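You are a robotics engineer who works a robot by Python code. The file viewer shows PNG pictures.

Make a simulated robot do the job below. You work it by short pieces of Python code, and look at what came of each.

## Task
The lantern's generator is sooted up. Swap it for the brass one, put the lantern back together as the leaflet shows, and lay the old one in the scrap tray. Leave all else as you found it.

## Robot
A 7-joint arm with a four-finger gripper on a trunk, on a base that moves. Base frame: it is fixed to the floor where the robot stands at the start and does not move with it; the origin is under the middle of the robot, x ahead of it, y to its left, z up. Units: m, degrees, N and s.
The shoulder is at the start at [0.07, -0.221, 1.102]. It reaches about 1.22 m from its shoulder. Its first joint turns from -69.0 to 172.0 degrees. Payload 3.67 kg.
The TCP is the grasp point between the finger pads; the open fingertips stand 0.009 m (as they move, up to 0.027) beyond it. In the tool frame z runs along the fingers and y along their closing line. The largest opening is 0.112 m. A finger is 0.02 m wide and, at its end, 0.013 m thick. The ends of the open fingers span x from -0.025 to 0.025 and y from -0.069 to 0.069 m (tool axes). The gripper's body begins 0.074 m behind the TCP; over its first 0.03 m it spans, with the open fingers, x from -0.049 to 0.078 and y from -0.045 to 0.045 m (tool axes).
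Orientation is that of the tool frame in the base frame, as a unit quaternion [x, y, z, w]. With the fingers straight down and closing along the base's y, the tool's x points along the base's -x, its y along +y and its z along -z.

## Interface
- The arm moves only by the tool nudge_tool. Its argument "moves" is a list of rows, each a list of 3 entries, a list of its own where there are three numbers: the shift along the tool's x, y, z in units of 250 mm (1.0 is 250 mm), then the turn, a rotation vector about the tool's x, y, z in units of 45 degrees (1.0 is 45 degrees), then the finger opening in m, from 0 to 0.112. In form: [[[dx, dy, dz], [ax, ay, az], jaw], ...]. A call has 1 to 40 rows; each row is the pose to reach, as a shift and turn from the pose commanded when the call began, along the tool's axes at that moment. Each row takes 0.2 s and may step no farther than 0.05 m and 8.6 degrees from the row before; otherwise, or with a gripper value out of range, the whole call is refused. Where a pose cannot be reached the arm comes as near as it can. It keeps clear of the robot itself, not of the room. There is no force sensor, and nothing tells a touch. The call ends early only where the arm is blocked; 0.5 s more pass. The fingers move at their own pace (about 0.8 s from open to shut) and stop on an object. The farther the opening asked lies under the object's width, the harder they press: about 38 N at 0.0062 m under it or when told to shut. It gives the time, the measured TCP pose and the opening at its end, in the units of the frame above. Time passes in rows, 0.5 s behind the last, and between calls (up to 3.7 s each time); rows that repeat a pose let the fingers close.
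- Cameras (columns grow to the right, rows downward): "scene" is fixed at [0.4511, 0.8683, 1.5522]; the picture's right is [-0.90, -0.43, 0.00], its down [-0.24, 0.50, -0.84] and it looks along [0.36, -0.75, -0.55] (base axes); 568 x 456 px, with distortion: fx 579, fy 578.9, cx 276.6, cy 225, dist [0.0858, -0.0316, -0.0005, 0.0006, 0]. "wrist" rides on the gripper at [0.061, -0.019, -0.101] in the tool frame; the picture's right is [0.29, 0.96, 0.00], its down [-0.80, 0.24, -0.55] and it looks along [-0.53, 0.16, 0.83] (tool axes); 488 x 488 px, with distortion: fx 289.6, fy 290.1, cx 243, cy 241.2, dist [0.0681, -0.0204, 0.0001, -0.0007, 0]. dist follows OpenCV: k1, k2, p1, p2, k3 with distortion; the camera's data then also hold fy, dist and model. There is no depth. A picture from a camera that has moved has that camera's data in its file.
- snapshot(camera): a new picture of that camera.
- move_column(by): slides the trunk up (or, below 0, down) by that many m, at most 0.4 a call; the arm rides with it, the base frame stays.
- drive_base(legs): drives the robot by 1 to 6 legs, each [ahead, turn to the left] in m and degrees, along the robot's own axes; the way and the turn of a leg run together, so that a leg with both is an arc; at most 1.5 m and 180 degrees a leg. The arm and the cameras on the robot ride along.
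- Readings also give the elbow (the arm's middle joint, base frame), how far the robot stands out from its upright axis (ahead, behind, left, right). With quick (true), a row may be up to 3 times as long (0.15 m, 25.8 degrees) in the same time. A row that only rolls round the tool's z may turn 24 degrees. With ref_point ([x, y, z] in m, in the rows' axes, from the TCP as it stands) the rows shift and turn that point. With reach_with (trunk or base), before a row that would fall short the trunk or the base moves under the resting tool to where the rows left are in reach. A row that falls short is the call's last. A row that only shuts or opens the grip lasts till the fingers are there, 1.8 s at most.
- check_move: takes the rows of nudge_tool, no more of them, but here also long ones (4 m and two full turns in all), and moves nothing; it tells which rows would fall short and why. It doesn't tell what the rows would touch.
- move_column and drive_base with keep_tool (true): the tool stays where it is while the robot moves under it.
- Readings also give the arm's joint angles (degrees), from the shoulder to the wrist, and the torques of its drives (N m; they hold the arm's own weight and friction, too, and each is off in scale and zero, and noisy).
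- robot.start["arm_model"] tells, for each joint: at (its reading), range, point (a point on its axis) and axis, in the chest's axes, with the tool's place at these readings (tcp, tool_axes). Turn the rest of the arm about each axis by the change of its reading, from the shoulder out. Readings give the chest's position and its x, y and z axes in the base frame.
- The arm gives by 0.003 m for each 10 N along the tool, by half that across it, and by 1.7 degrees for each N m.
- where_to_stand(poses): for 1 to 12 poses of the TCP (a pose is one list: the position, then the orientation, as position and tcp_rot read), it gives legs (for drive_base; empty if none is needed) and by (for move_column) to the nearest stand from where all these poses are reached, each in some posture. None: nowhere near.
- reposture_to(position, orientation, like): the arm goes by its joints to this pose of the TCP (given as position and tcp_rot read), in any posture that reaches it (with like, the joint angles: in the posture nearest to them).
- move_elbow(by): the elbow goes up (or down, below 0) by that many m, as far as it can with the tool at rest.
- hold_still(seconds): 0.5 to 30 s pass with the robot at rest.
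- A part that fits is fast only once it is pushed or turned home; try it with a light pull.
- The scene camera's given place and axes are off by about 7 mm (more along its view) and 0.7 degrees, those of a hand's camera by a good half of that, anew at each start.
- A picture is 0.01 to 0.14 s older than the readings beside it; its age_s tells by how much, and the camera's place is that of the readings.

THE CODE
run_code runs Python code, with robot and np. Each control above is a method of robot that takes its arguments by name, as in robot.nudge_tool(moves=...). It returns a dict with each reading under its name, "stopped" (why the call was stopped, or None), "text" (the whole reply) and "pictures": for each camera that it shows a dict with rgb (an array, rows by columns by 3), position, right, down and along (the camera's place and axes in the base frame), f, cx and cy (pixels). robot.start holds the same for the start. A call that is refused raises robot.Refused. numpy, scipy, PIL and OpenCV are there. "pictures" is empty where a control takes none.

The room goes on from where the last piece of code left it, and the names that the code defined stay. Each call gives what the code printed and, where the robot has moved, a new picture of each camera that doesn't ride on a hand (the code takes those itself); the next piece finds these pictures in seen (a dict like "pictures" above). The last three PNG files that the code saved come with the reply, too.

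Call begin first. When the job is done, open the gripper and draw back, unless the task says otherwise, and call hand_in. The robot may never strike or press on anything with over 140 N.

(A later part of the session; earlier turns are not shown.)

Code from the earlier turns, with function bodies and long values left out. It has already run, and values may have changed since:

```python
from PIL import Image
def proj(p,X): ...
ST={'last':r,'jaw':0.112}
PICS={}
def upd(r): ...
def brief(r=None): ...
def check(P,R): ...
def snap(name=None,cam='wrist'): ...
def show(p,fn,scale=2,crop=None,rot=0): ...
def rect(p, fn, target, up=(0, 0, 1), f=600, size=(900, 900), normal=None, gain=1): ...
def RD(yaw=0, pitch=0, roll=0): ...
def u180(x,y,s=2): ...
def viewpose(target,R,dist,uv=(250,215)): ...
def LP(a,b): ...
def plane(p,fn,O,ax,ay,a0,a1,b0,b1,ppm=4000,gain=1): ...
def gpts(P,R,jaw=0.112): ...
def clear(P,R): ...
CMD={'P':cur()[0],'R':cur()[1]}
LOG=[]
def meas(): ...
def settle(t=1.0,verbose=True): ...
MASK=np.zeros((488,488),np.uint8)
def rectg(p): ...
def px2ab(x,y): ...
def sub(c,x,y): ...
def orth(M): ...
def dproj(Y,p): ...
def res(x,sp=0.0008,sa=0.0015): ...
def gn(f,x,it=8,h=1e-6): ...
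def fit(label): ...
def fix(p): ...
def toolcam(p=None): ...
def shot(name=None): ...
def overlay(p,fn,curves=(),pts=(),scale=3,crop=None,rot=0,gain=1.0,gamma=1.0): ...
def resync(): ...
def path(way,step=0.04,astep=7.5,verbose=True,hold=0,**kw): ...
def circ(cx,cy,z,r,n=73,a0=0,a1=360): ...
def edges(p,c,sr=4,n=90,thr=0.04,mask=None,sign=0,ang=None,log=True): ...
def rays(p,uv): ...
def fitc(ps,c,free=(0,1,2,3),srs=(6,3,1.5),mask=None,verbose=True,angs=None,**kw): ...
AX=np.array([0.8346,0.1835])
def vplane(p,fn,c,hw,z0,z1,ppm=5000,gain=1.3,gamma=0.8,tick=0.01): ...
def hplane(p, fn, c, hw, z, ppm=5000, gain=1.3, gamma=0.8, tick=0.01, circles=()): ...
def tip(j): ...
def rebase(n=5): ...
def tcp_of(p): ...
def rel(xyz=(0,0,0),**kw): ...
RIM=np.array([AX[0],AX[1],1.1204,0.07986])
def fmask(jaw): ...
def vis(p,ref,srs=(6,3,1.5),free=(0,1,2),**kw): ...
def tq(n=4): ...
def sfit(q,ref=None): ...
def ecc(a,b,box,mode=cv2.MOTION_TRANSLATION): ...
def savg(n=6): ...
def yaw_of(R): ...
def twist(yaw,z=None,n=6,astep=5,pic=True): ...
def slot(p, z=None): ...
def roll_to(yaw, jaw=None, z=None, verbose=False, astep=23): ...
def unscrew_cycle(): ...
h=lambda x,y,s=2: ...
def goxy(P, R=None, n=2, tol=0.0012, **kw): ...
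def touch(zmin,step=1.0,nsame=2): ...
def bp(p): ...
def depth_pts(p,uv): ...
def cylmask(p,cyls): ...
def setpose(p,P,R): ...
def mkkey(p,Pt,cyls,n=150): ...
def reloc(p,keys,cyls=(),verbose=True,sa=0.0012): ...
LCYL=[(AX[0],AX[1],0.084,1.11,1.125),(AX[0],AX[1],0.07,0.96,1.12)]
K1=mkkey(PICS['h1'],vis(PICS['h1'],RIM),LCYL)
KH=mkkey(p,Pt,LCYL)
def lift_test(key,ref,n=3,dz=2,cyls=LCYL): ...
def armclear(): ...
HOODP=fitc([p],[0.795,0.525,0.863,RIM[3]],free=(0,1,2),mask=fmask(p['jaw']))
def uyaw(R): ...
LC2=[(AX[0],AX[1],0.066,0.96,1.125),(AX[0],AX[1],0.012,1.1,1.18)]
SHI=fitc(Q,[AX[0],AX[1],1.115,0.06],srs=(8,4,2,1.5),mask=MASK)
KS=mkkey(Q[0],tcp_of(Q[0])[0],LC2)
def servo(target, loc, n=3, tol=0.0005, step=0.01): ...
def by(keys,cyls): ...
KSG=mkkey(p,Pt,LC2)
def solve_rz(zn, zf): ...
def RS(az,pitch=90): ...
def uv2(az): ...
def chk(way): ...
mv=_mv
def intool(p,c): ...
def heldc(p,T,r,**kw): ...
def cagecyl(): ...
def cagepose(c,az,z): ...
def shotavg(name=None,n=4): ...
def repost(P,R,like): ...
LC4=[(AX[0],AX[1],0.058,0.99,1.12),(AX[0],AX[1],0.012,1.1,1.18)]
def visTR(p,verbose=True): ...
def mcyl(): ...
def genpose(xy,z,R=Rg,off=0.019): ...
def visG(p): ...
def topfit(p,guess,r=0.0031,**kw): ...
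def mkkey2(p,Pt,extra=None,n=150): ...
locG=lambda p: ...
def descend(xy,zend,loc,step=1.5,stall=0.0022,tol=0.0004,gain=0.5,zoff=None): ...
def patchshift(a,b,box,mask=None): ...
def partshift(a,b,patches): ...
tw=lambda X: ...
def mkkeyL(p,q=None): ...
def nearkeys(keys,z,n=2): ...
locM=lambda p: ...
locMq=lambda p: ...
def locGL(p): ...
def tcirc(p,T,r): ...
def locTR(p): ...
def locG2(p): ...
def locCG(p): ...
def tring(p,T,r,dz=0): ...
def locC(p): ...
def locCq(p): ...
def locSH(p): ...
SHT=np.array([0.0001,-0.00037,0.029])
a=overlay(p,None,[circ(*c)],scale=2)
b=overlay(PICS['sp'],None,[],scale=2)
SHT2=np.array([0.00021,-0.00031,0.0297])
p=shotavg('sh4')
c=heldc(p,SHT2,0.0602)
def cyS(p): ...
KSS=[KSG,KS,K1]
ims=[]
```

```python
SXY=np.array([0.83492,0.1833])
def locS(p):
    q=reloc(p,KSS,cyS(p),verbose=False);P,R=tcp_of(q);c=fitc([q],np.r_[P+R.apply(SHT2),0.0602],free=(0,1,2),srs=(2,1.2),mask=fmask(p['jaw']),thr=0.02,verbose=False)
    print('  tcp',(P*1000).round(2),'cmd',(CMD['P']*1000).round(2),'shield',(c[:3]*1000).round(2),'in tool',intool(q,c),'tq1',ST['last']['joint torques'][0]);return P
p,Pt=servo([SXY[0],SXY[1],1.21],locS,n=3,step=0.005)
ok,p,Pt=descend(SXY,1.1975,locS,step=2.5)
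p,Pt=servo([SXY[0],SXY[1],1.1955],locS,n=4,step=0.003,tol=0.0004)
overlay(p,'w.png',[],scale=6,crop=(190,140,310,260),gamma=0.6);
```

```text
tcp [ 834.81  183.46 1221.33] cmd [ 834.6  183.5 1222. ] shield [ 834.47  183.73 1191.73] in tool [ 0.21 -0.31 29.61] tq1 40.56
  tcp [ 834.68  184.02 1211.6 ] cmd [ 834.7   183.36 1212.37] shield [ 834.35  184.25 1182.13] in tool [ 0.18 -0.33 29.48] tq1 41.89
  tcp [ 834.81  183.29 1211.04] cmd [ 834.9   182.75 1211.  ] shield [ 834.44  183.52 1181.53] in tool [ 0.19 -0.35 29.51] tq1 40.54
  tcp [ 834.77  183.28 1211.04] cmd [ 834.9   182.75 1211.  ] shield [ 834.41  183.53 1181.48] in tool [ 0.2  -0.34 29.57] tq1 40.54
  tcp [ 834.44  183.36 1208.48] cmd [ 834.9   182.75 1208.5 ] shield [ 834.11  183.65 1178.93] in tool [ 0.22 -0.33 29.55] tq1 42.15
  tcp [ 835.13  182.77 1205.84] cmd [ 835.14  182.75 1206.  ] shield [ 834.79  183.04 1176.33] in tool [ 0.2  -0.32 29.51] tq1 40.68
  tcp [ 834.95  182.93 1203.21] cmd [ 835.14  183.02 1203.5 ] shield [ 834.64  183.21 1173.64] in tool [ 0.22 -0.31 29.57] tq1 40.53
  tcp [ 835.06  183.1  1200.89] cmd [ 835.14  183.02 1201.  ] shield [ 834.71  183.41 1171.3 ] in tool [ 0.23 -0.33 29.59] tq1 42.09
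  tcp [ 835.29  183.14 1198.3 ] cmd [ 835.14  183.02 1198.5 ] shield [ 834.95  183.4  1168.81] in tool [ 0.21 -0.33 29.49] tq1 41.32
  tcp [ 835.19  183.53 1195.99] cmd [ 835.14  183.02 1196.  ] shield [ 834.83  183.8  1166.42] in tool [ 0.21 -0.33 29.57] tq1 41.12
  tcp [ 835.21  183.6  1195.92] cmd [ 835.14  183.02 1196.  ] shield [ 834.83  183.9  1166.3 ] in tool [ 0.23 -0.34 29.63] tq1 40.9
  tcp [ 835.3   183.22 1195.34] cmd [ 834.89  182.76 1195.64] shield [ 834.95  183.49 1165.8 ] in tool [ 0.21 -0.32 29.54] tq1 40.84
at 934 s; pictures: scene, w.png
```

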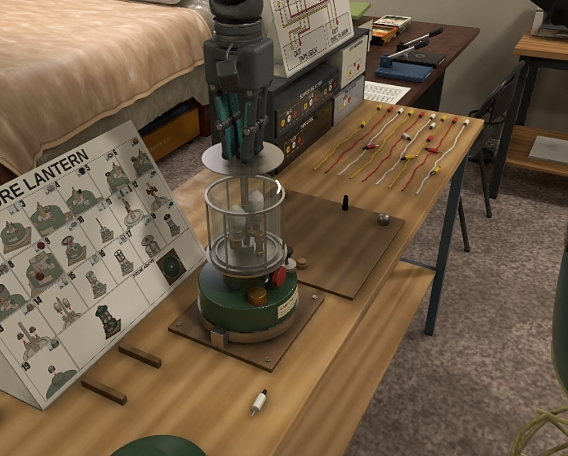

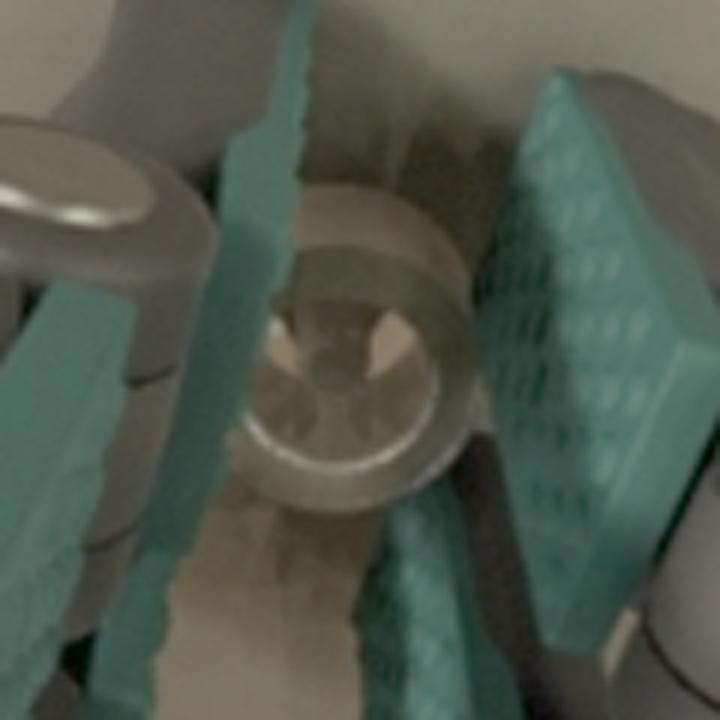

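```python
def locS2(p):
    q=reloc(p,KSS,cyS(p),verbose=False);P,R=tcp_of(q);c=fitc([q],np.r_[P+R.apply(SHT2),0.0602],free=(0,1,2),srs=(2,1.2),mask=fmask(p['jaw']),thr=0.02,verbose=False);T=intool(q,c)
    print('  tcp',(P*1000).round(2),'cmd',(CMD['P']*1000).round(2),'in tool',T,'tq1',ST['last']['joint torques'][0])
    if abs(T[2]-29.55)>1.0: raise RuntimeError('shield slipped')
    return P
ok,p,Pt=descend(SXY,1.187,locS2,step=1.2,stall=0.0016)
print(ok)
if ok: ok,p,Pt=descend(SXY,1.151,locS2,step=2.8,stall=0.002)
print(ok,Pt)
overlay(p,'w.png',[],scale=2,gamma=0.7);
```

```text
tcp [ 835.3   183.22 1195.35] cmd [ 834.89  182.76 1195.64] in tool [ 0.21 -0.32 29.59] tq1 40.84
  tcp [ 834.84  183.56 1194.32] cmd [ 834.89  182.76 1194.44] in tool [ 0.23 -0.32 29.56] tq1 42.08
  tcp [ 835.23  183.54 1193.77] cmd [ 834.89  182.76 1193.24] in tool [ 0.23 -0.33 29.59] tq1 39.91
  tcp [ 834.77  183.79 1192.49] cmd [ 834.89  182.76 1192.04] in tool [ 0.21 -0.29 29.43] tq1 41.33
  tcp [ 834.53  183.34 1190.82] cmd [ 834.89  182.52 1190.84] in tool [ 0.2  -0.31 29.48] tq1 41.18
  tcp [ 834.82  182.97 1190.02] cmd [ 834.89  182.52 1189.64] in tool [ 0.2  -0.31 29.48] tq1 40.47
  tcp [ 834.6   182.89 1188.3 ] cmd [ 834.89  182.52 1188.44] in tool [ 0.2  -0.32 29.53] tq1 41.23
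  tcp [ 834.9   183.8  1186.62] cmd [ 834.89  182.72 1187.24] in tool [ 0.22 -0.35 29.57] tq1 41.36
True
  tcp [ 834.91  183.79 1186.63] cmd [ 834.89  182.72 1187.24] in tool [ 0.21 -0.34 29.56] tq1 41.36
  tcp [ 835.52  182.95 1183.01] cmd [ 834.89  182.47 1184.44] in tool [ 0.21 -0.34 29.56] tq1 41.73
  tcp [ 835.59  182.56 1180.73] cmd [ 834.6   182.47 1181.64] in tool [ 0.22 -0.32 29.57] tq1 41.66
  tcp [ 835.24  183.33 1177.25] cmd [ 834.26  182.84 1178.84] in tool [ 0.19 -0.3  29.45] tq1 41.4
  tcp [ 834.23  182.67 1174.73] cmd [ 834.26  182.84 1176.04] in tool [ 0.19 -0.29 29.51] tq1 40.75
  tcp [ 834.39  182.98 1172.42] cmd [ 834.61  183.15 1173.24] in tool [ 0.2  -0.31 29.53] tq1 42.36
  tcp [ 835.67  183.08 1170.21] cmd [ 834.88  183.15 1170.44] in tool [ 0.21 -0.34 29.56] tq1 42.24
  tcp [ 834.42  183.11 1167.72] cmd [ 834.5   183.15 1167.64] in tool [ 0.2  -0.3  29.38] tq1 41.64
  tcp [ 834.52  183.03 1163.66] cmd [ 834.75  183.15 1164.84] in tool [ 0.21 -0.3  29.5 ] tq1 41.89
  tcp [ 834.76  183.63 1162.05] cmd [ 834.75  183.15 1162.04] in tool [ 0.2  -0.3  29.43] tq1 41.12
  tcp [ 834.79  183.45 1158.98] cmd [ 834.75  183.15 1159.24] in tool [ 0.22 -0.32 29.5 ] tq1 41.59
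  tcp [ 835.04  183.62 1156.18] cmd [ 834.75  183.15 1156.44] in tool [ 0.19 -0.31 29.38] tq1 41.37
  tcp [ 835.29  182.97 1153.74] cmd [ 834.75  183.15 1153.64] in tool [ 0.22 -0.33 29.45] tq1 41.52
  tcp [ 835.    183.34 1150.55] cmd [ 834.75  183.15 1150.84] in tool [ 0.19 -0.32 29.45] tq1 41.58
True [0.835  0.1833 1.1506]
at 944 s; pictures: scene, w.png
```

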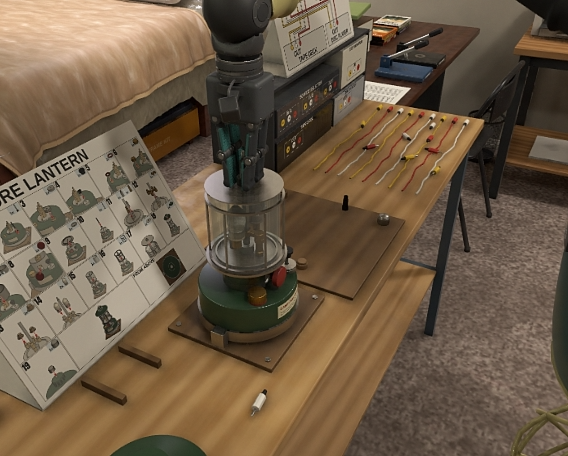

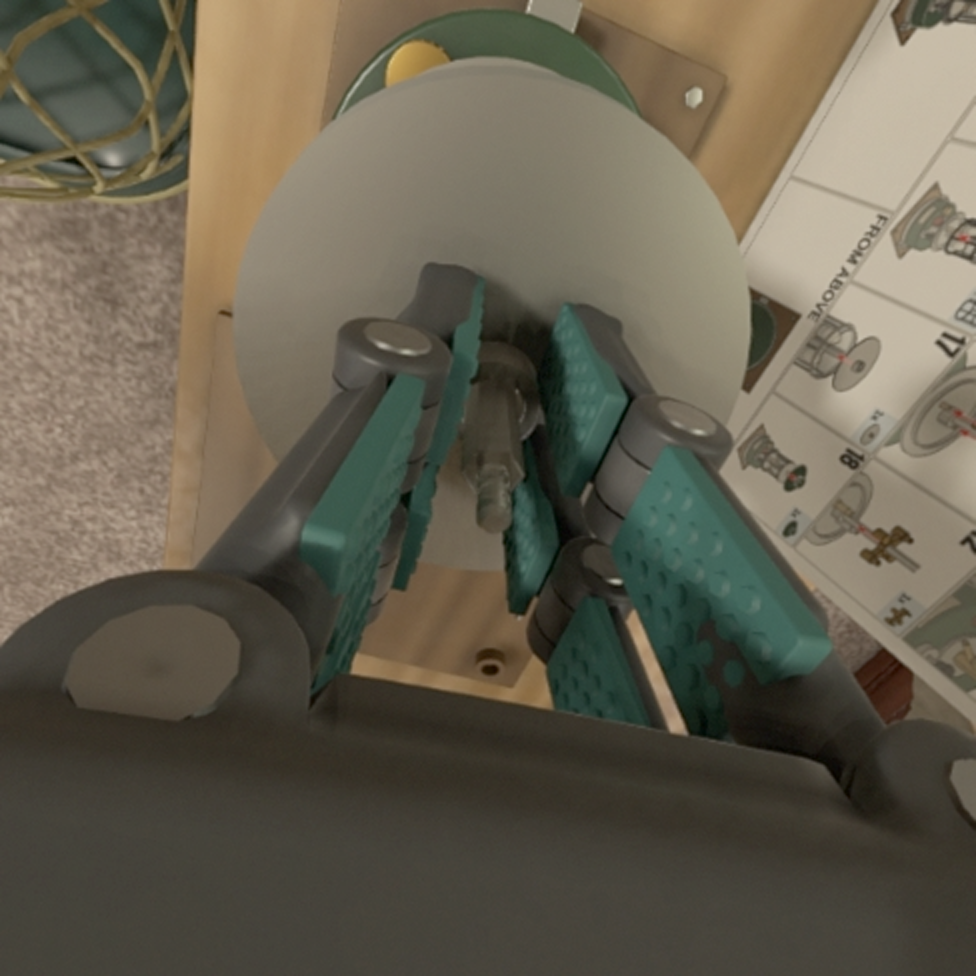

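```python
for i in range(6):
    rel((0,0,-1.0),verbose=False);p=shot();Pt=locS2(p)
    if Pt[2]<1.1469: break
mv(jaw=0.045,hold=3);settle(0.5,False)
mv([CMD['P'][0],CMD['P'][1],1.215],step=0.012);settle(0.5,False)
p=shotavg('sh5');q=reloc(p,KSS,LC2);c=fitc([q],SHI,free=(0,1,2),srs=(3,1.5),mask=fmask(p['jaw']))
o=reloc(PICS['s2'],KSS,LC2);fitc([o],SHI,free=(0,1,2),srs=(3,1.5),mask=fmask(o['jaw']))
overlay(q,'w.png',[circ(*SHI)],scale=2,gamma=0.8);
for i,(Pc,Rc_,Pm,Rm,r) in enumerate(LOG[:190]):
    if Pc[1]>0.4 and Pc[0]<0.95 and (np.linalg.norm(Pc-LOG[i-1][0])>0.008 or abs(r['opening']-LOG[i-1][4]['opening'])>0.002): print(i,(Pc*1000).round(1),r['opening'],r['joint angles'],r['elbow'],r['chest position'])
print(HOODP,RIM)
```

```text
tcp [ 835.49  182.62 1150.64] cmd [ 834.75  183.15 1149.84] in tool [ 0.21 -0.34 29.46] tq1 41.04
  tcp [ 835.45  182.86 1149.92] cmd [ 834.75  183.15 1148.84] in tool [ 0.23 -0.31 29.55] tq1 41.24
  tcp [ 835.04  183.16 1148.16] cmd [ 834.75  183.15 1147.84] in tool [ 0.24 -0.33 29.53] tq1 41.11
  tcp [ 835.33  183.12 1147.64] cmd [ 834.75  183.15 1146.84] in tool [ 0.25 -0.33 29.53] tq1 42.98
  tcp [ 835.34  182.75 1147.12] cmd [ 834.75  183.15 1145.84] in tool [ 0.23 -0.32 29.53] tq1 40.08
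  tcp [ 835.27  182.97 1146.75] cmd [ 834.75  183.15 1144.84] in tool [ 0.18 -0.32 29.43] tq1 38.92
cmd [0.8347 0.1832 1.1448] err mm [0.1 0.2 0.3] deg [ 0.08  0.08 -0.  ] open 0.0452 J6,7 [78.7, -11.7] tq [41.5, -0.52, 18.89, -5.24, 0.17, 0.32, -0.3]
cmd [0.8347 0.1832 1.215 ] err mm [-1.4 -1.   1.5] deg [ 0.  0. -0.] open 0.0452 J6,7 [82.9, -13.5] tq [39.97, -2.28, 19.31, -7.05, 0.33, 0.36, -0.18]
  reloc n 163 med 0.07 tcp [ 834.27  182.79 1215.31] sd [0.2  0.12 0.1 ] cmd [ 834.75  183.15 1215.  ] tilt [0.13 0.01 0.09]
circle [ 834.17  184.36 1118.22   60.16] n [32] med px 0.29
  reloc n 77 med 0.09 tcp [ 832.61  183.63 1213.97] sd [0.32 0.29 0.21] cmd [ 834.6  183.5 1215. ] tilt [ 0.18  0.04 -0.13]
circle [ 834.18  183.84 1117.27   60.16] n [64] med px 0.14
151 [ 800.  520. 1250.] 0.0523 [111.3, -4.9, 88.9, 82.1, 111.2, 90.3, -1.8] [0.7512, 0.044, 1.4568] [0.1965, 0.1714, 1.2703]
152 [ 800.  520. 1050.] 0.0523 [100.2, -5.3, 79.0, 87.0, 100.8, 78.9, 1.7] [0.781, 0.0489, 1.3588] [0.1973, 0.1716, 1.2736]
153 [795. 525. 980.] 0.0523 [117.5, -16.8, 52.5, 86.3, 127.5, 52.1, -8.1] [0.7111, 0.1394, 1.4766] [0.1978, 0.1716, 1.2713]
154 [795. 525. 925.] 0.0523 [109.8, -15.6, 54.1, 85.1, 117.8, 53.6, -3.5] [0.74, 0.132, 1.4185] [0.1973, 0.172, 1.2712]
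166 [792.7 526.4 914.1] 0.0798 [109.1, -16.0, 53.6, 85.0, 117.2, 53.0, -2.9] [0.7422, 0.1344, 1.4096] [0.1977, 0.1715, 1.2702]
167 [792.7 526.4 974.1] 0.0798 [112.7, -13.9, 57.3, 86.7, 119.0, 56.5, -3.4] [0.7342, 0.1205, 1.4455] [0.1976, 0.1713, 1.2701]
168 [ 800.  500. 1250.] 0.1115 [127.5, -5.1, 70.5, 85.7, 130.4, 74.5, -10.2] [0.6844, 0.0435, 1.5744] [0.1973, 0.1701, 1.2712]
[0.7947 0.5277 0.8632 0.0799] [0.8346 0.1835 1.1204 0.0799]
at 950 s; pictures: scene, w.png
```

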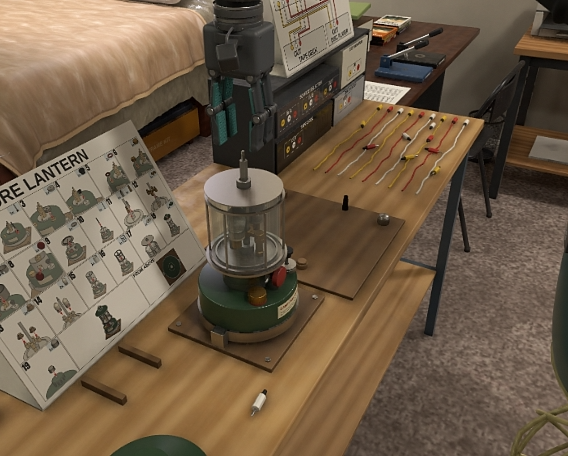

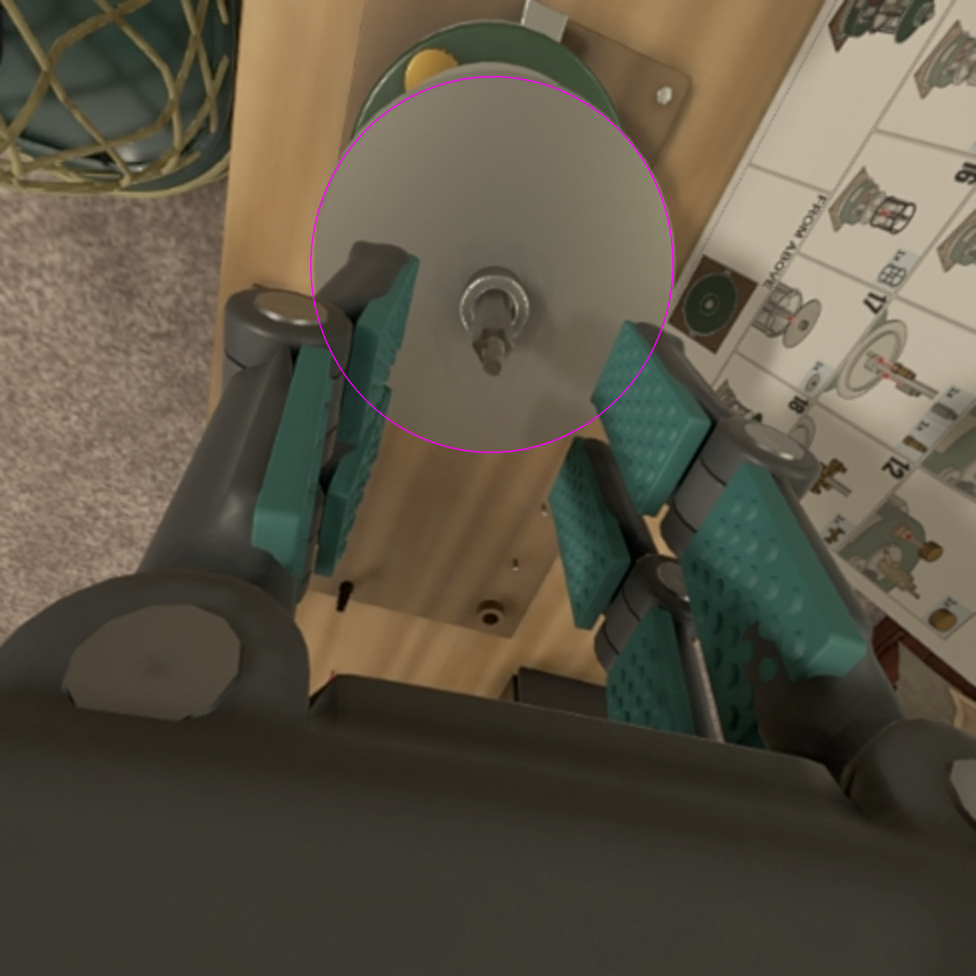

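```python
mv(jaw=0.112,hold=3,verbose=False);settle(0.5,False)
p=shotavg('sh6');q=reloc(p,KSS,LC2)
for srs in [(3,1.5),(1.5,1.0)]:
    c=fitc([q],SHI,free=(0,1,2),srs=srs,mask=MASK,thr=0.01);fitc([o],SHI,free=(0,1,2),srs=srs,mask=MASK,thr=0.01)
a=overlay(q,None,[circ(*SHI)],scale=4,crop=(130,0,370,250),gamma=0.8);b=overlay(o,None,[circ(*SHI)],scale=4,crop=(130,0,370,250),gamma=0.8);Image.fromarray(np.hstack([a,b])).save('w.png')
```

```text
reloc n 178 med 0.07 tcp [ 834.53  182.97 1215.65] sd [0.16 0.09 0.08] cmd [ 834.75  183.15 1215.  ] tilt [0.17 0.06 0.09]
circle [ 835.34  183.65 1116.49   60.16] n [71] med px 0.15
circle [ 834.19  183.85 1117.22   60.16] n [77] med px 0.14
circle [ 835.46  183.48 1116.27   60.16] n [78] med px 0.12
circle [ 834.27  183.89 1117.11   60.16] n [81] med px 0.12
at 952 s; pictures: scene, w.png
```

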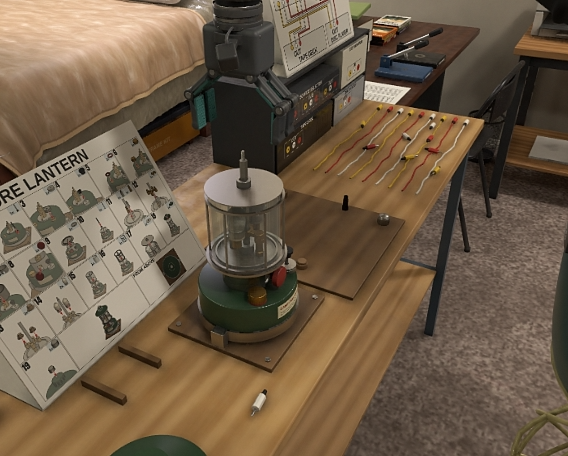

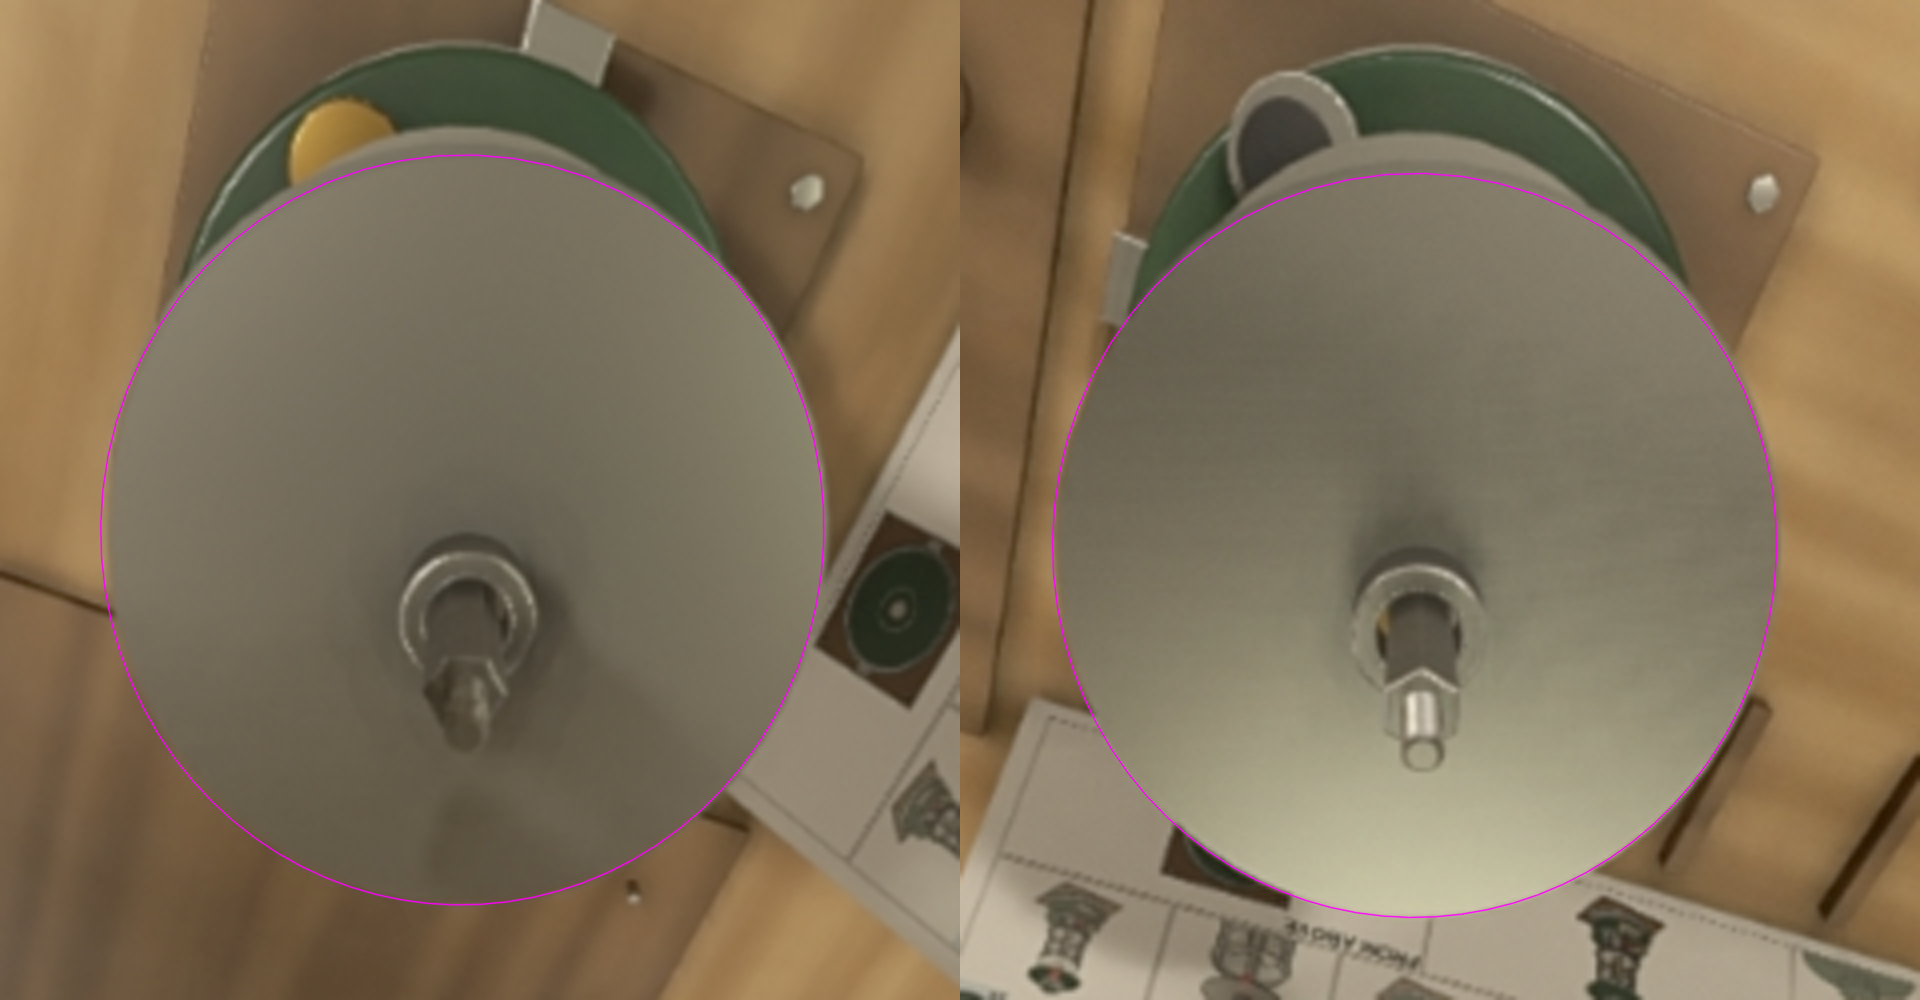

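```python
mv([0.8346,0.1835,1.27],step=0.03,verbose=False)
mv([0.80,0.50,1.25],jaw=0.08,step=0.04);armclear()
r=upd(robot.move_elbow(by=0.12));print(r['joint angles']);armclear()
mv([0.795,0.525,1.08],step=0.035);armclear()
mv([0.795,0.526,0.99],step=0.03);armclear();print(ST['last']['joint angles'])
settle(0.5,False);p=shotavg('hd1');Pt=vis(p,HOODP)
o=PICS['hg'];c=fitc([o],RIM,free=(0,1,2),srs=(3,1.5),mask=fmask(o['jaw']));HT=intool(o,c)/1000;print(HT)
heldc(PICS['hp'],HT,RIM[3])
c=fitc([p],HOODP,free=(0,1,2),srs=(6,3,1.5),mask=fmask(p['jaw']))
a=overlay(p,None,[circ(*c)],scale=2);b=overlay(PICS['hp'],None,[],scale=2);Image.fromarray(np.hstack([a,b])).save('w.png')
```

```text
cmd [0.8  0.5  1.25] err mm [ 0.4  1.8 -0.4] deg [ 0.  0. -0.] open 0.0801 J6,7 [83.4, -5.0] tq [42.19, 9.9, 18.3, -8.64, 0.21, 0.19, -0.36]
elbow [0.7257 0.0252 1.509 ] forearm axis to lantern 0.327
[137.5, -10.1, 59.2, 84.5, 146.1, 67.3, -20.1]
elbow [0.6237 0.0804 1.6292] forearm axis to lantern 0.399
cmd [0.795 0.525 1.08 ] err mm [-1.5 -0.1 -0.2] deg [ 0.  0. -0.] open 0.0801 J6,7 [59.9, -9.1] tq [40.22, 15.26, 12.91, -8.79, 0.31, 0.3, -0.21]
elbow [0.6973 0.1075 1.5251] forearm axis to lantern 0.282
cmd [0.795 0.526 0.99 ] err mm [ 0.4 -0.3  2.7] deg [ 0.  0. -0.] open 0.0801 J6,7 [54.2, -7.4] tq [41.38, 14.08, 14.01, -7.53, 0.47, 0.32, -0.37]
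elbow [0.7126 0.129  1.4752] forearm axis to lantern 0.230
[117.7, -15.6, 54.7, 86.5, 126.6, 54.2, -7.4]
circle [793.91 527.41 861.28  79.86] n [72] med px 0.1
  true tcp [796.12 528.31 991.62] cmd [795. 526. 990.] tilt [ 0.14 -0.07  0.03]
circle [ 832.74  183.58 1120.57   79.86] n [35] med px 0.1
[ 0.0002 -0.0007  0.0501]
   part in tool [ 0.26 -0.6  50.14] at [801.2 521.8 999.2] open 0.0523
circle [793.91 527.41 861.28  79.86] n [72] med px 0.1
at 960 s; pictures: scene, w.png
```

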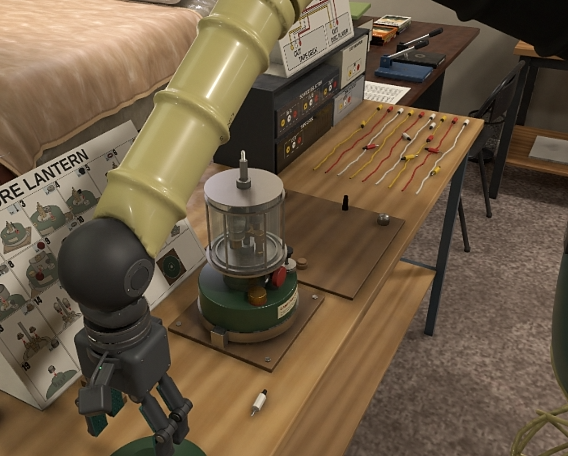

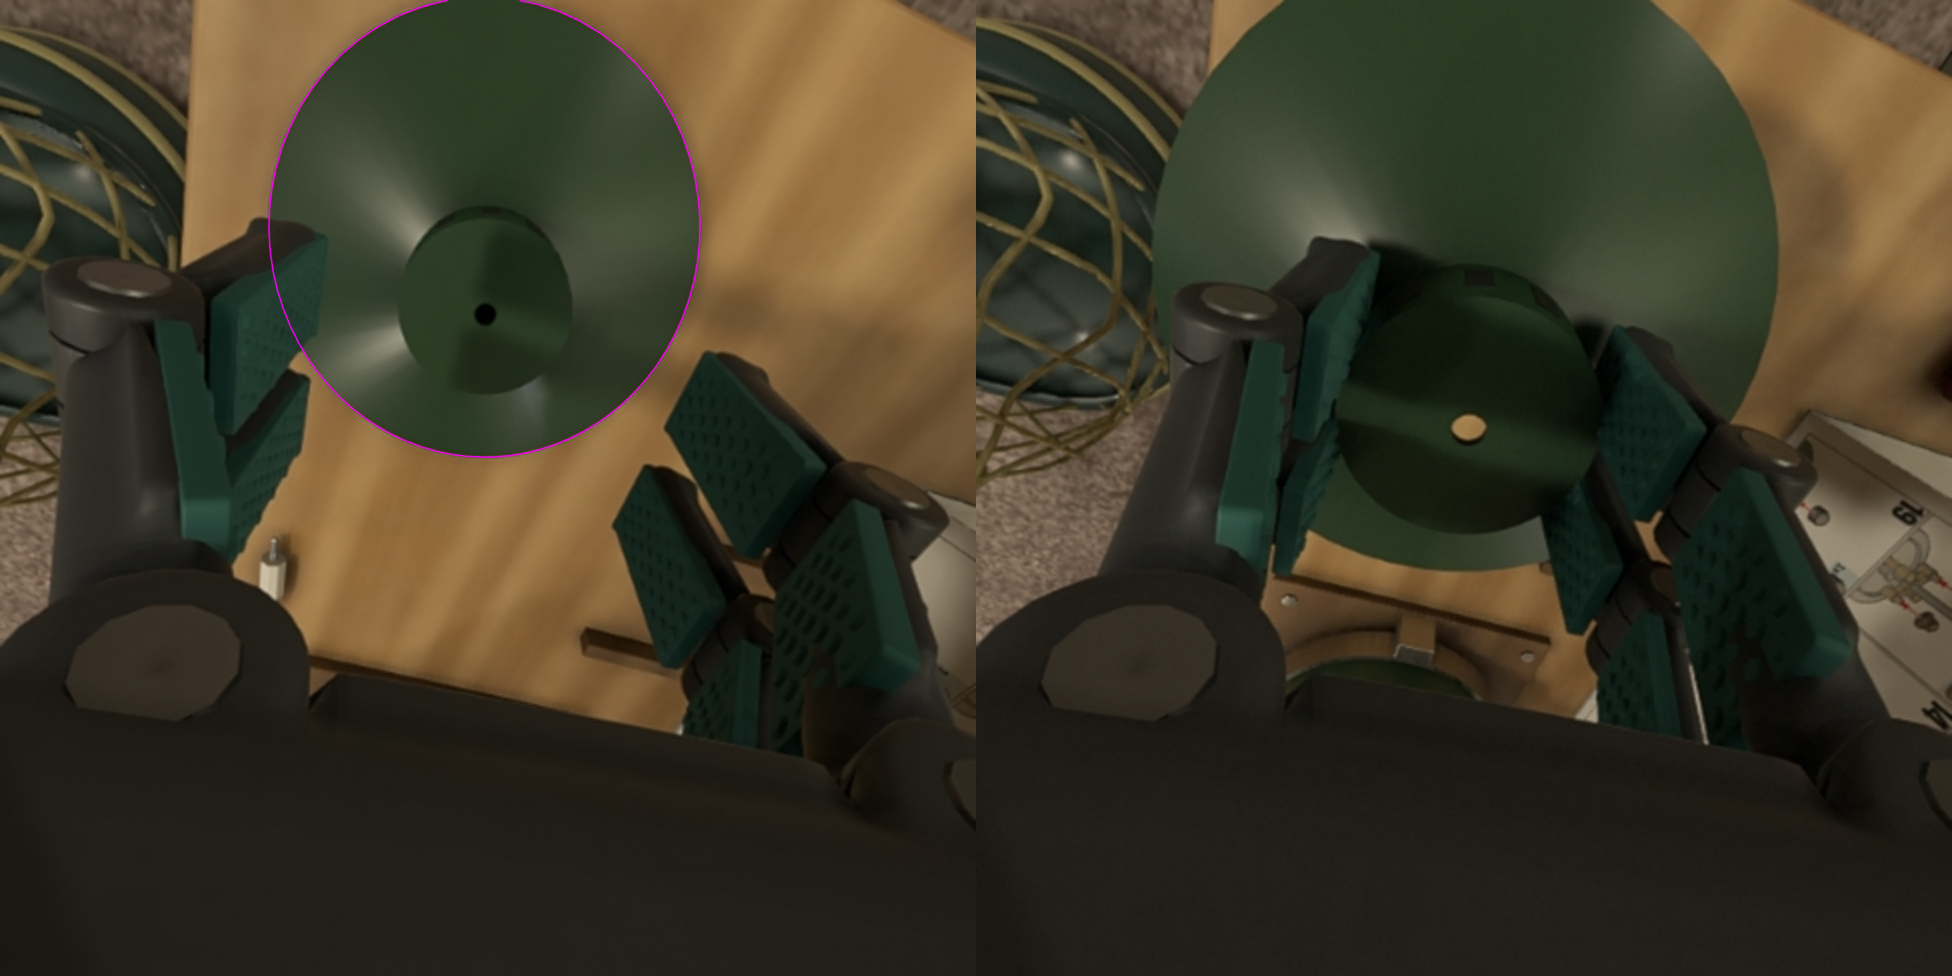

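```python
HT=np.array([0.00026,-0.0006,0.0501])
def locHD(p): return vis(p,HOODP,srs=(5,2.5,1.2),verbose=False)
TG=HOODP[:3]+np.array([0.0006,-0.00026,0.0501])
mv(CMD['P']+(TG+[0,0,0.035]-Pt),step=0.015,verbose=False)
p,Pt=servo(TG+[0,0,0.012],locHD,n=3,step=0.008)
p,Pt=servo(TG,locHD,n=4,step=0.004,tol=0.0006);armclear()
if np.abs(Pt-TG).max()<0.0015:
    mv(jaw=0.049,hold=3);settle(0.5)
    p=shotavg('hd2');heldc(p,HT,RIM[3])
    rel((0,0,15),step=0.004);settle(0.5,False)
    p=shotavg('hd3');c=heldc(p,HT,RIM[3])
a=overlay(p,None,[],scale=2);b=overlay(PICS['hp'],None,[],scale=2);Image.fromarray(np.hstack([a,b])).save('w.png')
```

```text
true tcp [795.36 527.82 945.69] cmd [794.15 525.1  946.7 ] tilt [ 0.17 -0.06  0.1 ]
  true tcp [795.25 527.57 929.25] cmd [794.09 524.75 929.38] tilt [ 0.11 -0.08 -0.02]
  true tcp [794.27 527.33 926.02] cmd [794.11 524.62 926.04] tilt [ 0.02 -0.18  0.01]
  true tcp [794.29 527.33 926.06] cmd [794.11 524.62 926.04] tilt [ 0.03 -0.18  0.01]
  true tcp [795.07 527.33 915.19] cmd [794.95 524.69 915.21] tilt [ 0.07 -0.14 -0.04]
  true tcp [795.4  527.34 913.64] cmd [795.13 524.76 913.62] tilt [ 0.06 -0.13  0.  ]
elbow [0.7385 0.1339 1.4124] forearm axis to lantern 0.172
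cmd [0.7951 0.5248 0.9136] err mm [ 0.6  1.2 -0. ] deg [ 0.  0. -0.] open 0.0526 J6,7 [52.9, -3.4] tq [41.93, 10.25, 16.13, -7.99, 0.44, 0.64, -0.29]
   settled err [ 0.7  1.2 -0. ] [ 0.  0. -0.] open 0.0526
   part in tool [ 0.1  -0.4  50.49] at [795.6 525.4 862.6] open 0.0526
cmd [0.7951 0.5248 0.9286] err mm [-0.7 -0.3  0.5] deg [ 0.  0. -0.] open 0.0526 J6,7 [53.8, -3.6] tq [43.27, 11.09, 15.81, -7.23, 0.38, 0.42, -0.28]
   part in tool [ 0.17 -0.45 50.53] at [795.8 525.  877.1] open 0.0526
at 970 s; pictures: scene, w.png
```

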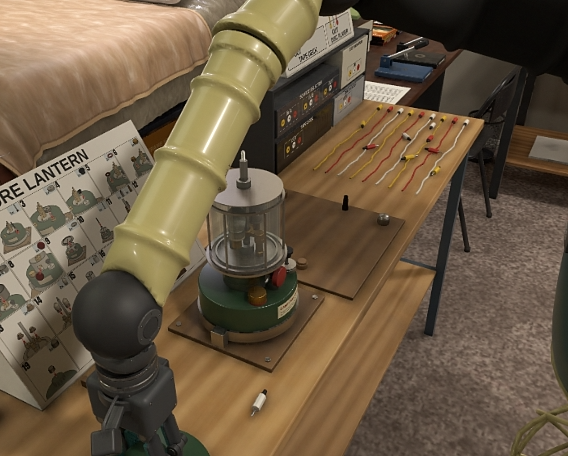

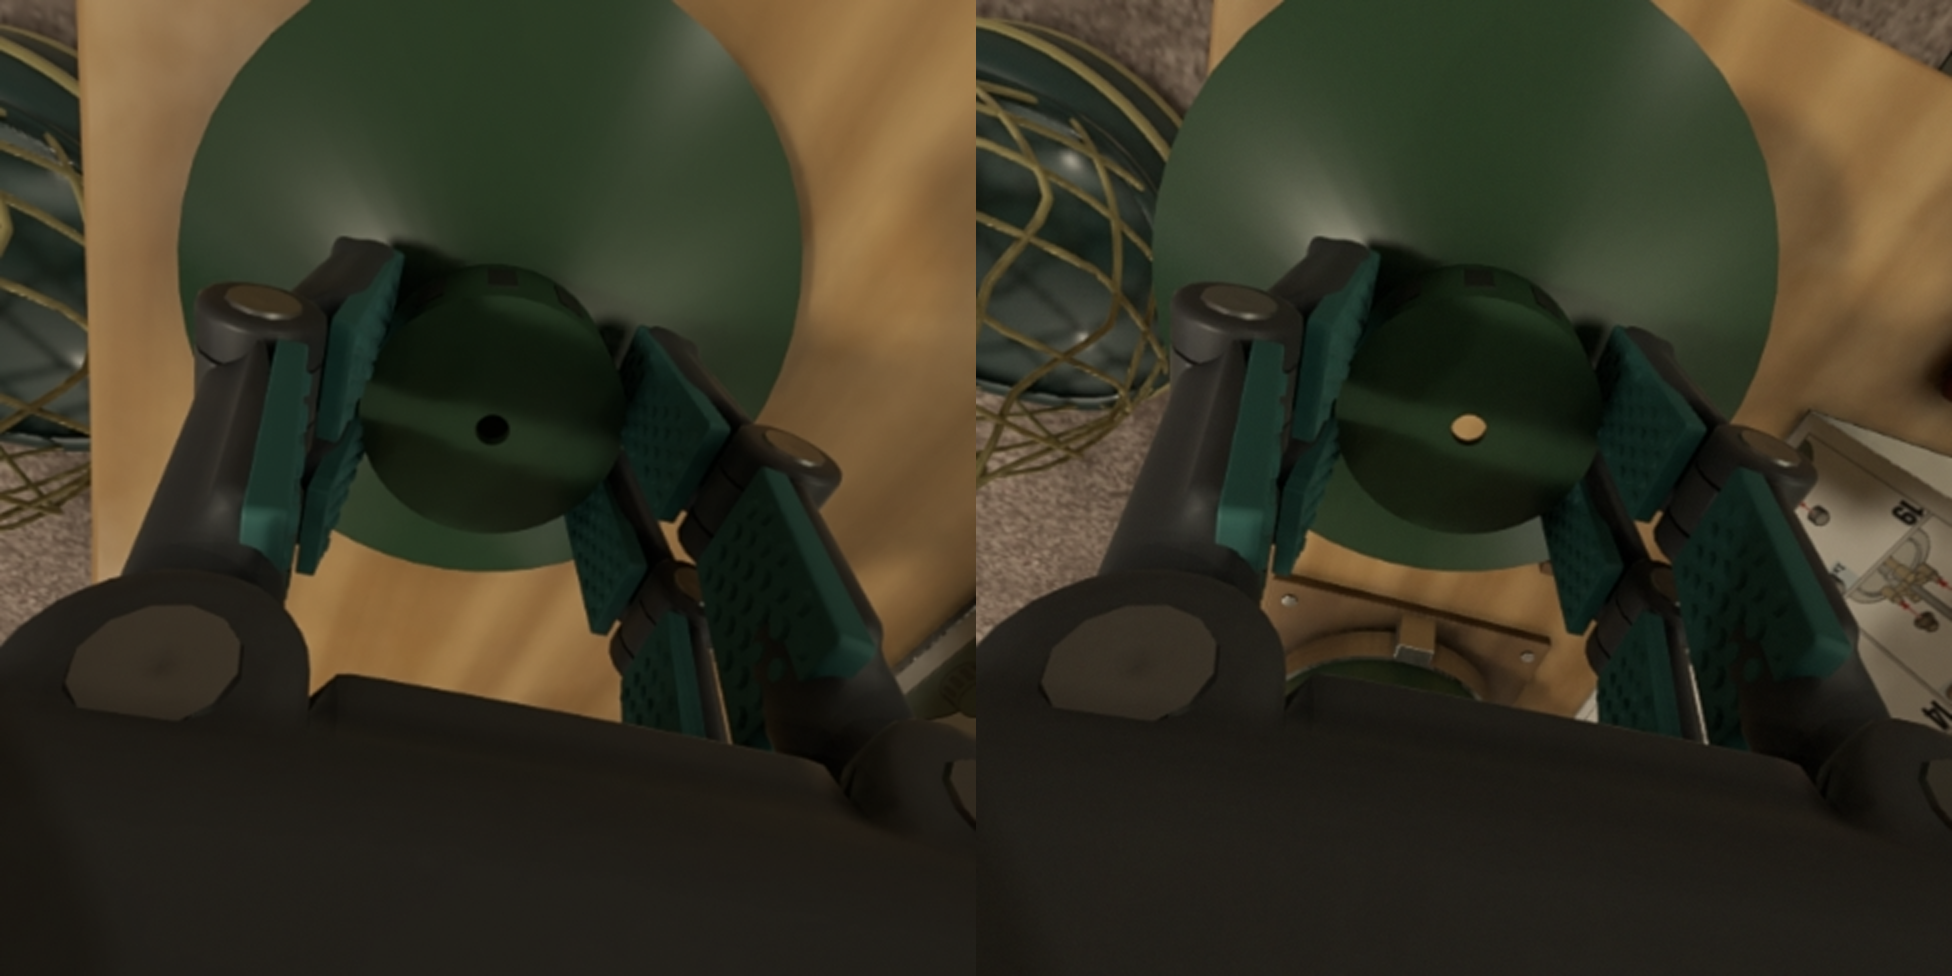

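```python
HT2=np.array([0.00015,-0.00043,0.0505])
mv([0.797,0.523,1.05],step=0.025,verbose=False)
mv([0.80,0.51,1.27],step=0.035,verbose=False)
mv([AX[0],AX[1],1.27],step=0.03);armclear()
KHH=[KH,K1,KS]
def cyH(p):
    P,R=tcp_of(p);return LCYL+[(P[0],P[1],0.084,P[2]-0.055,P[2]-0.047)]
def locH(p):
    q=reloc(p,KHH,cyH(p),verbose=False);P,R=tcp_of(q);c=fitc([q],np.r_[P+R.apply(HT2),RIM[3]],free=(0,1,2),srs=(2,1.2),mask=fmask(p['jaw']),thr=0.02,verbose=False);T=intool(q,c)
    print('  tcp',(P*1000).round(2),'cmd',(CMD['P']*1000).round(2),'in tool',T,'tq1',ST['last']['joint torques'][0])
    if abs(T[2]-50.5)>1.2: raise RuntimeError('hood slipped')
    return P
mv([AX[0],AX[1],1.235],step=0.015,verbose=False);settle(0.5,False)
p=shot();reloc(p,KHH,cyH(p));Pt=locH(p)
# hole in the hand
o=PICS['hp'];P,R=tcp_of(o);ch=fitc([o],np.r_[P+R.apply([0.0002,-0.0005,0.0069]),0.0035],free=(0,1,3),srs=(3,1.5));print('hole in tool',intool(o,ch))
P,R=tcp_of(p);ch=fitc([p],np.r_[P+R.apply([0.0002,-0.0005,0.0073]),0.0035],free=(0,1,3),srs=(3,1.5),thr=0.005);print('hole in tool',intool(p,ch))
overlay(p,'w.png',[],scale=2);
```

```text
cmd [0.8346 0.1835 1.27  ] err mm [0.9 1.6 0.3] deg [ 0.  0. -0.] open 0.0526 J6,7 [76.7, -20.9] tq [39.1, -1.42, 16.41, -10.31, 0.54, 0.59, -0.4]
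elbow [ 0.6387 -0.2452  1.5766] forearm axis to lantern 0.315
  reloc n 121 med 0.06 tcp [ 834.59  182.29 1234.94] sd [0.21 0.12 0.12] cmd [ 834.6  183.5 1235. ] tilt [ 0.07 -0.04  0.07]
  tcp [ 834.59  182.29 1234.94] cmd [ 834.6  183.5 1235. ] in tool [ 0.08 -0.48 50.46] tq1 38.49
circle [ 801.04  522.49 1042.43    3.17] n [90] med px 0.22
hole in tool [ 0.91 -0.6   6.9 ]
circle [ 833.63  183.86 1226.59    3.18] n [90] med px 0.25
hole in tool [ 0.87 -0.58  7.3 ]
at 979 s; pictures: scene, w.png
```

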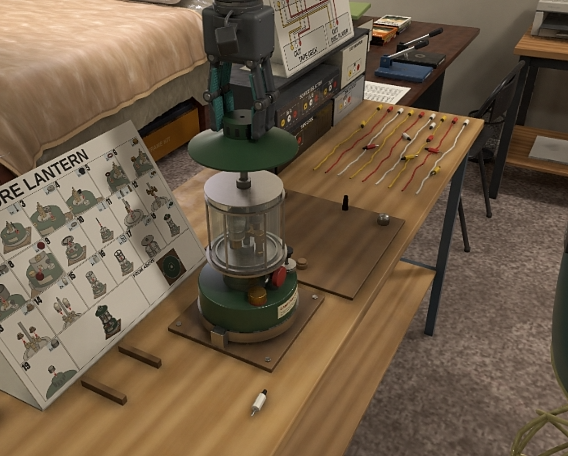

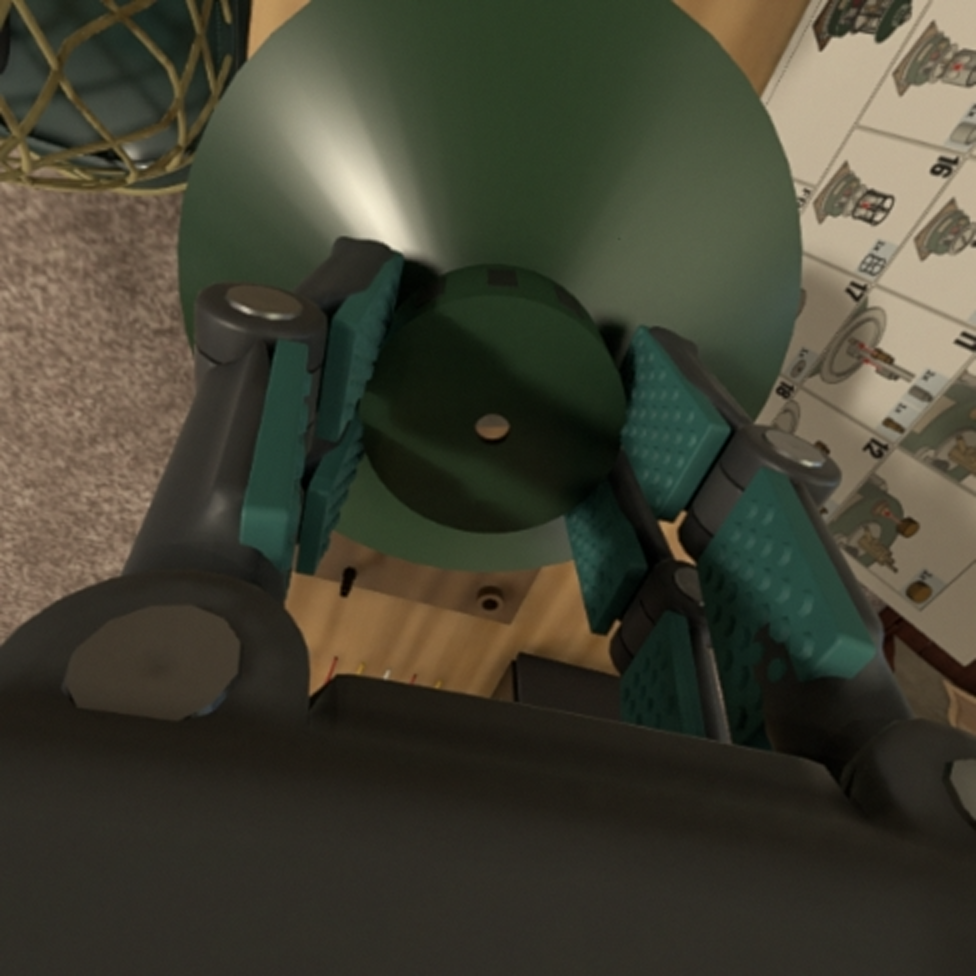

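```python
HXY=np.array([0.8351,0.18325])
for z in [1.215,1.198]:
    mv(CMD['P']+np.r_[np.clip((HXY-Pt[:2])*0.8,-0.0015,0.0015),z-Pt[2]],step=0.008,verbose=False);settle(0.5,False);p=shot();Pt=locH(p)
ok,p,Pt=descend(HXY,1.191,locH,step=2.5)
p,Pt=servo([HXY[0],HXY[1],1.187],locH,n=4,step=0.003,tol=0.0004)
p=shotavg('hd4');q=reloc(p,KHH,cyH(p));P,R=tcp_of(q)
a=overlay(q,None,[],scale=12,crop=(221,188,271,238),gamma=0.6)
b=overlay(q,None,[circ(AX[0],AX[1],1.1745,0.002),tcirc(q,[0.0003,-0.00055,0.0073],0.0035),tcirc(q,[0.0003,-0.00055,0.0093],0.0035)],scale=12,crop=(221,188,271,238),gamma=0.6)
Image.fromarray(np.hstack([a,b])).save('w.png')
```

```text
tcp [ 835.53  184.1  1215.17] cmd [ 835.01  184.27 1215.06] in tool [ 0.12 -0.52 50.45] tq1 38.53
  tcp [ 834.43  184.47 1198.06] cmd [ 834.66  183.59 1197.89] in tool [ 0.12 -0.5  50.46] tq1 40.75
  tcp [ 834.44  184.47 1198.07] cmd [ 834.66  183.59 1197.89] in tool [ 0.11 -0.5  50.44] tq1 40.75
  tcp [ 835.    184.34 1196.5 ] cmd [ 834.99  183.09 1195.39] in tool [ 0.07 -0.54 50.41] tq1 39.86
  tcp [ 835.52  183.58 1193.43] cmd [ 834.99  182.59 1192.89] in tool [ 0.1  -0.53 50.45] tq1 38.73
  tcp [ 834.72  184.2  1190.58] cmd [ 834.78  182.59 1190.39] in tool [ 0.06 -0.45 50.44] tq1 40.32
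  tcp [ 834.8   184.15 1190.26] cmd [ 834.78  182.59 1190.39] in tool [ 0.06 -0.46 50.39] tq1 40.52
  tcp [ 835.99  182.9  1188.04] cmd [ 835.03  181.83 1187.62] in tool [ 0.06 -0.49 50.46] tq1 39.56
  tcp [ 835.46  183.71 1185.97] cmd [ 834.27  182.12 1186.73] in tool [ 0.03 -0.43 50.41] tq1 41.01
  tcp [ 835.12  182.77 1187.89] cmd [ 833.97  181.73 1187.61] in tool [ 0.05 -0.48 50.46] tq1 39.71
  reloc n 100 med 0.14 tcp [ 835.11  182.77 1187.9 ] sd [0.29 0.31 0.22] cmd [ 833.97  181.73 1187.61] tilt [0.06 0.   0.02]
at 987 s; pictures: scene, w.png
```

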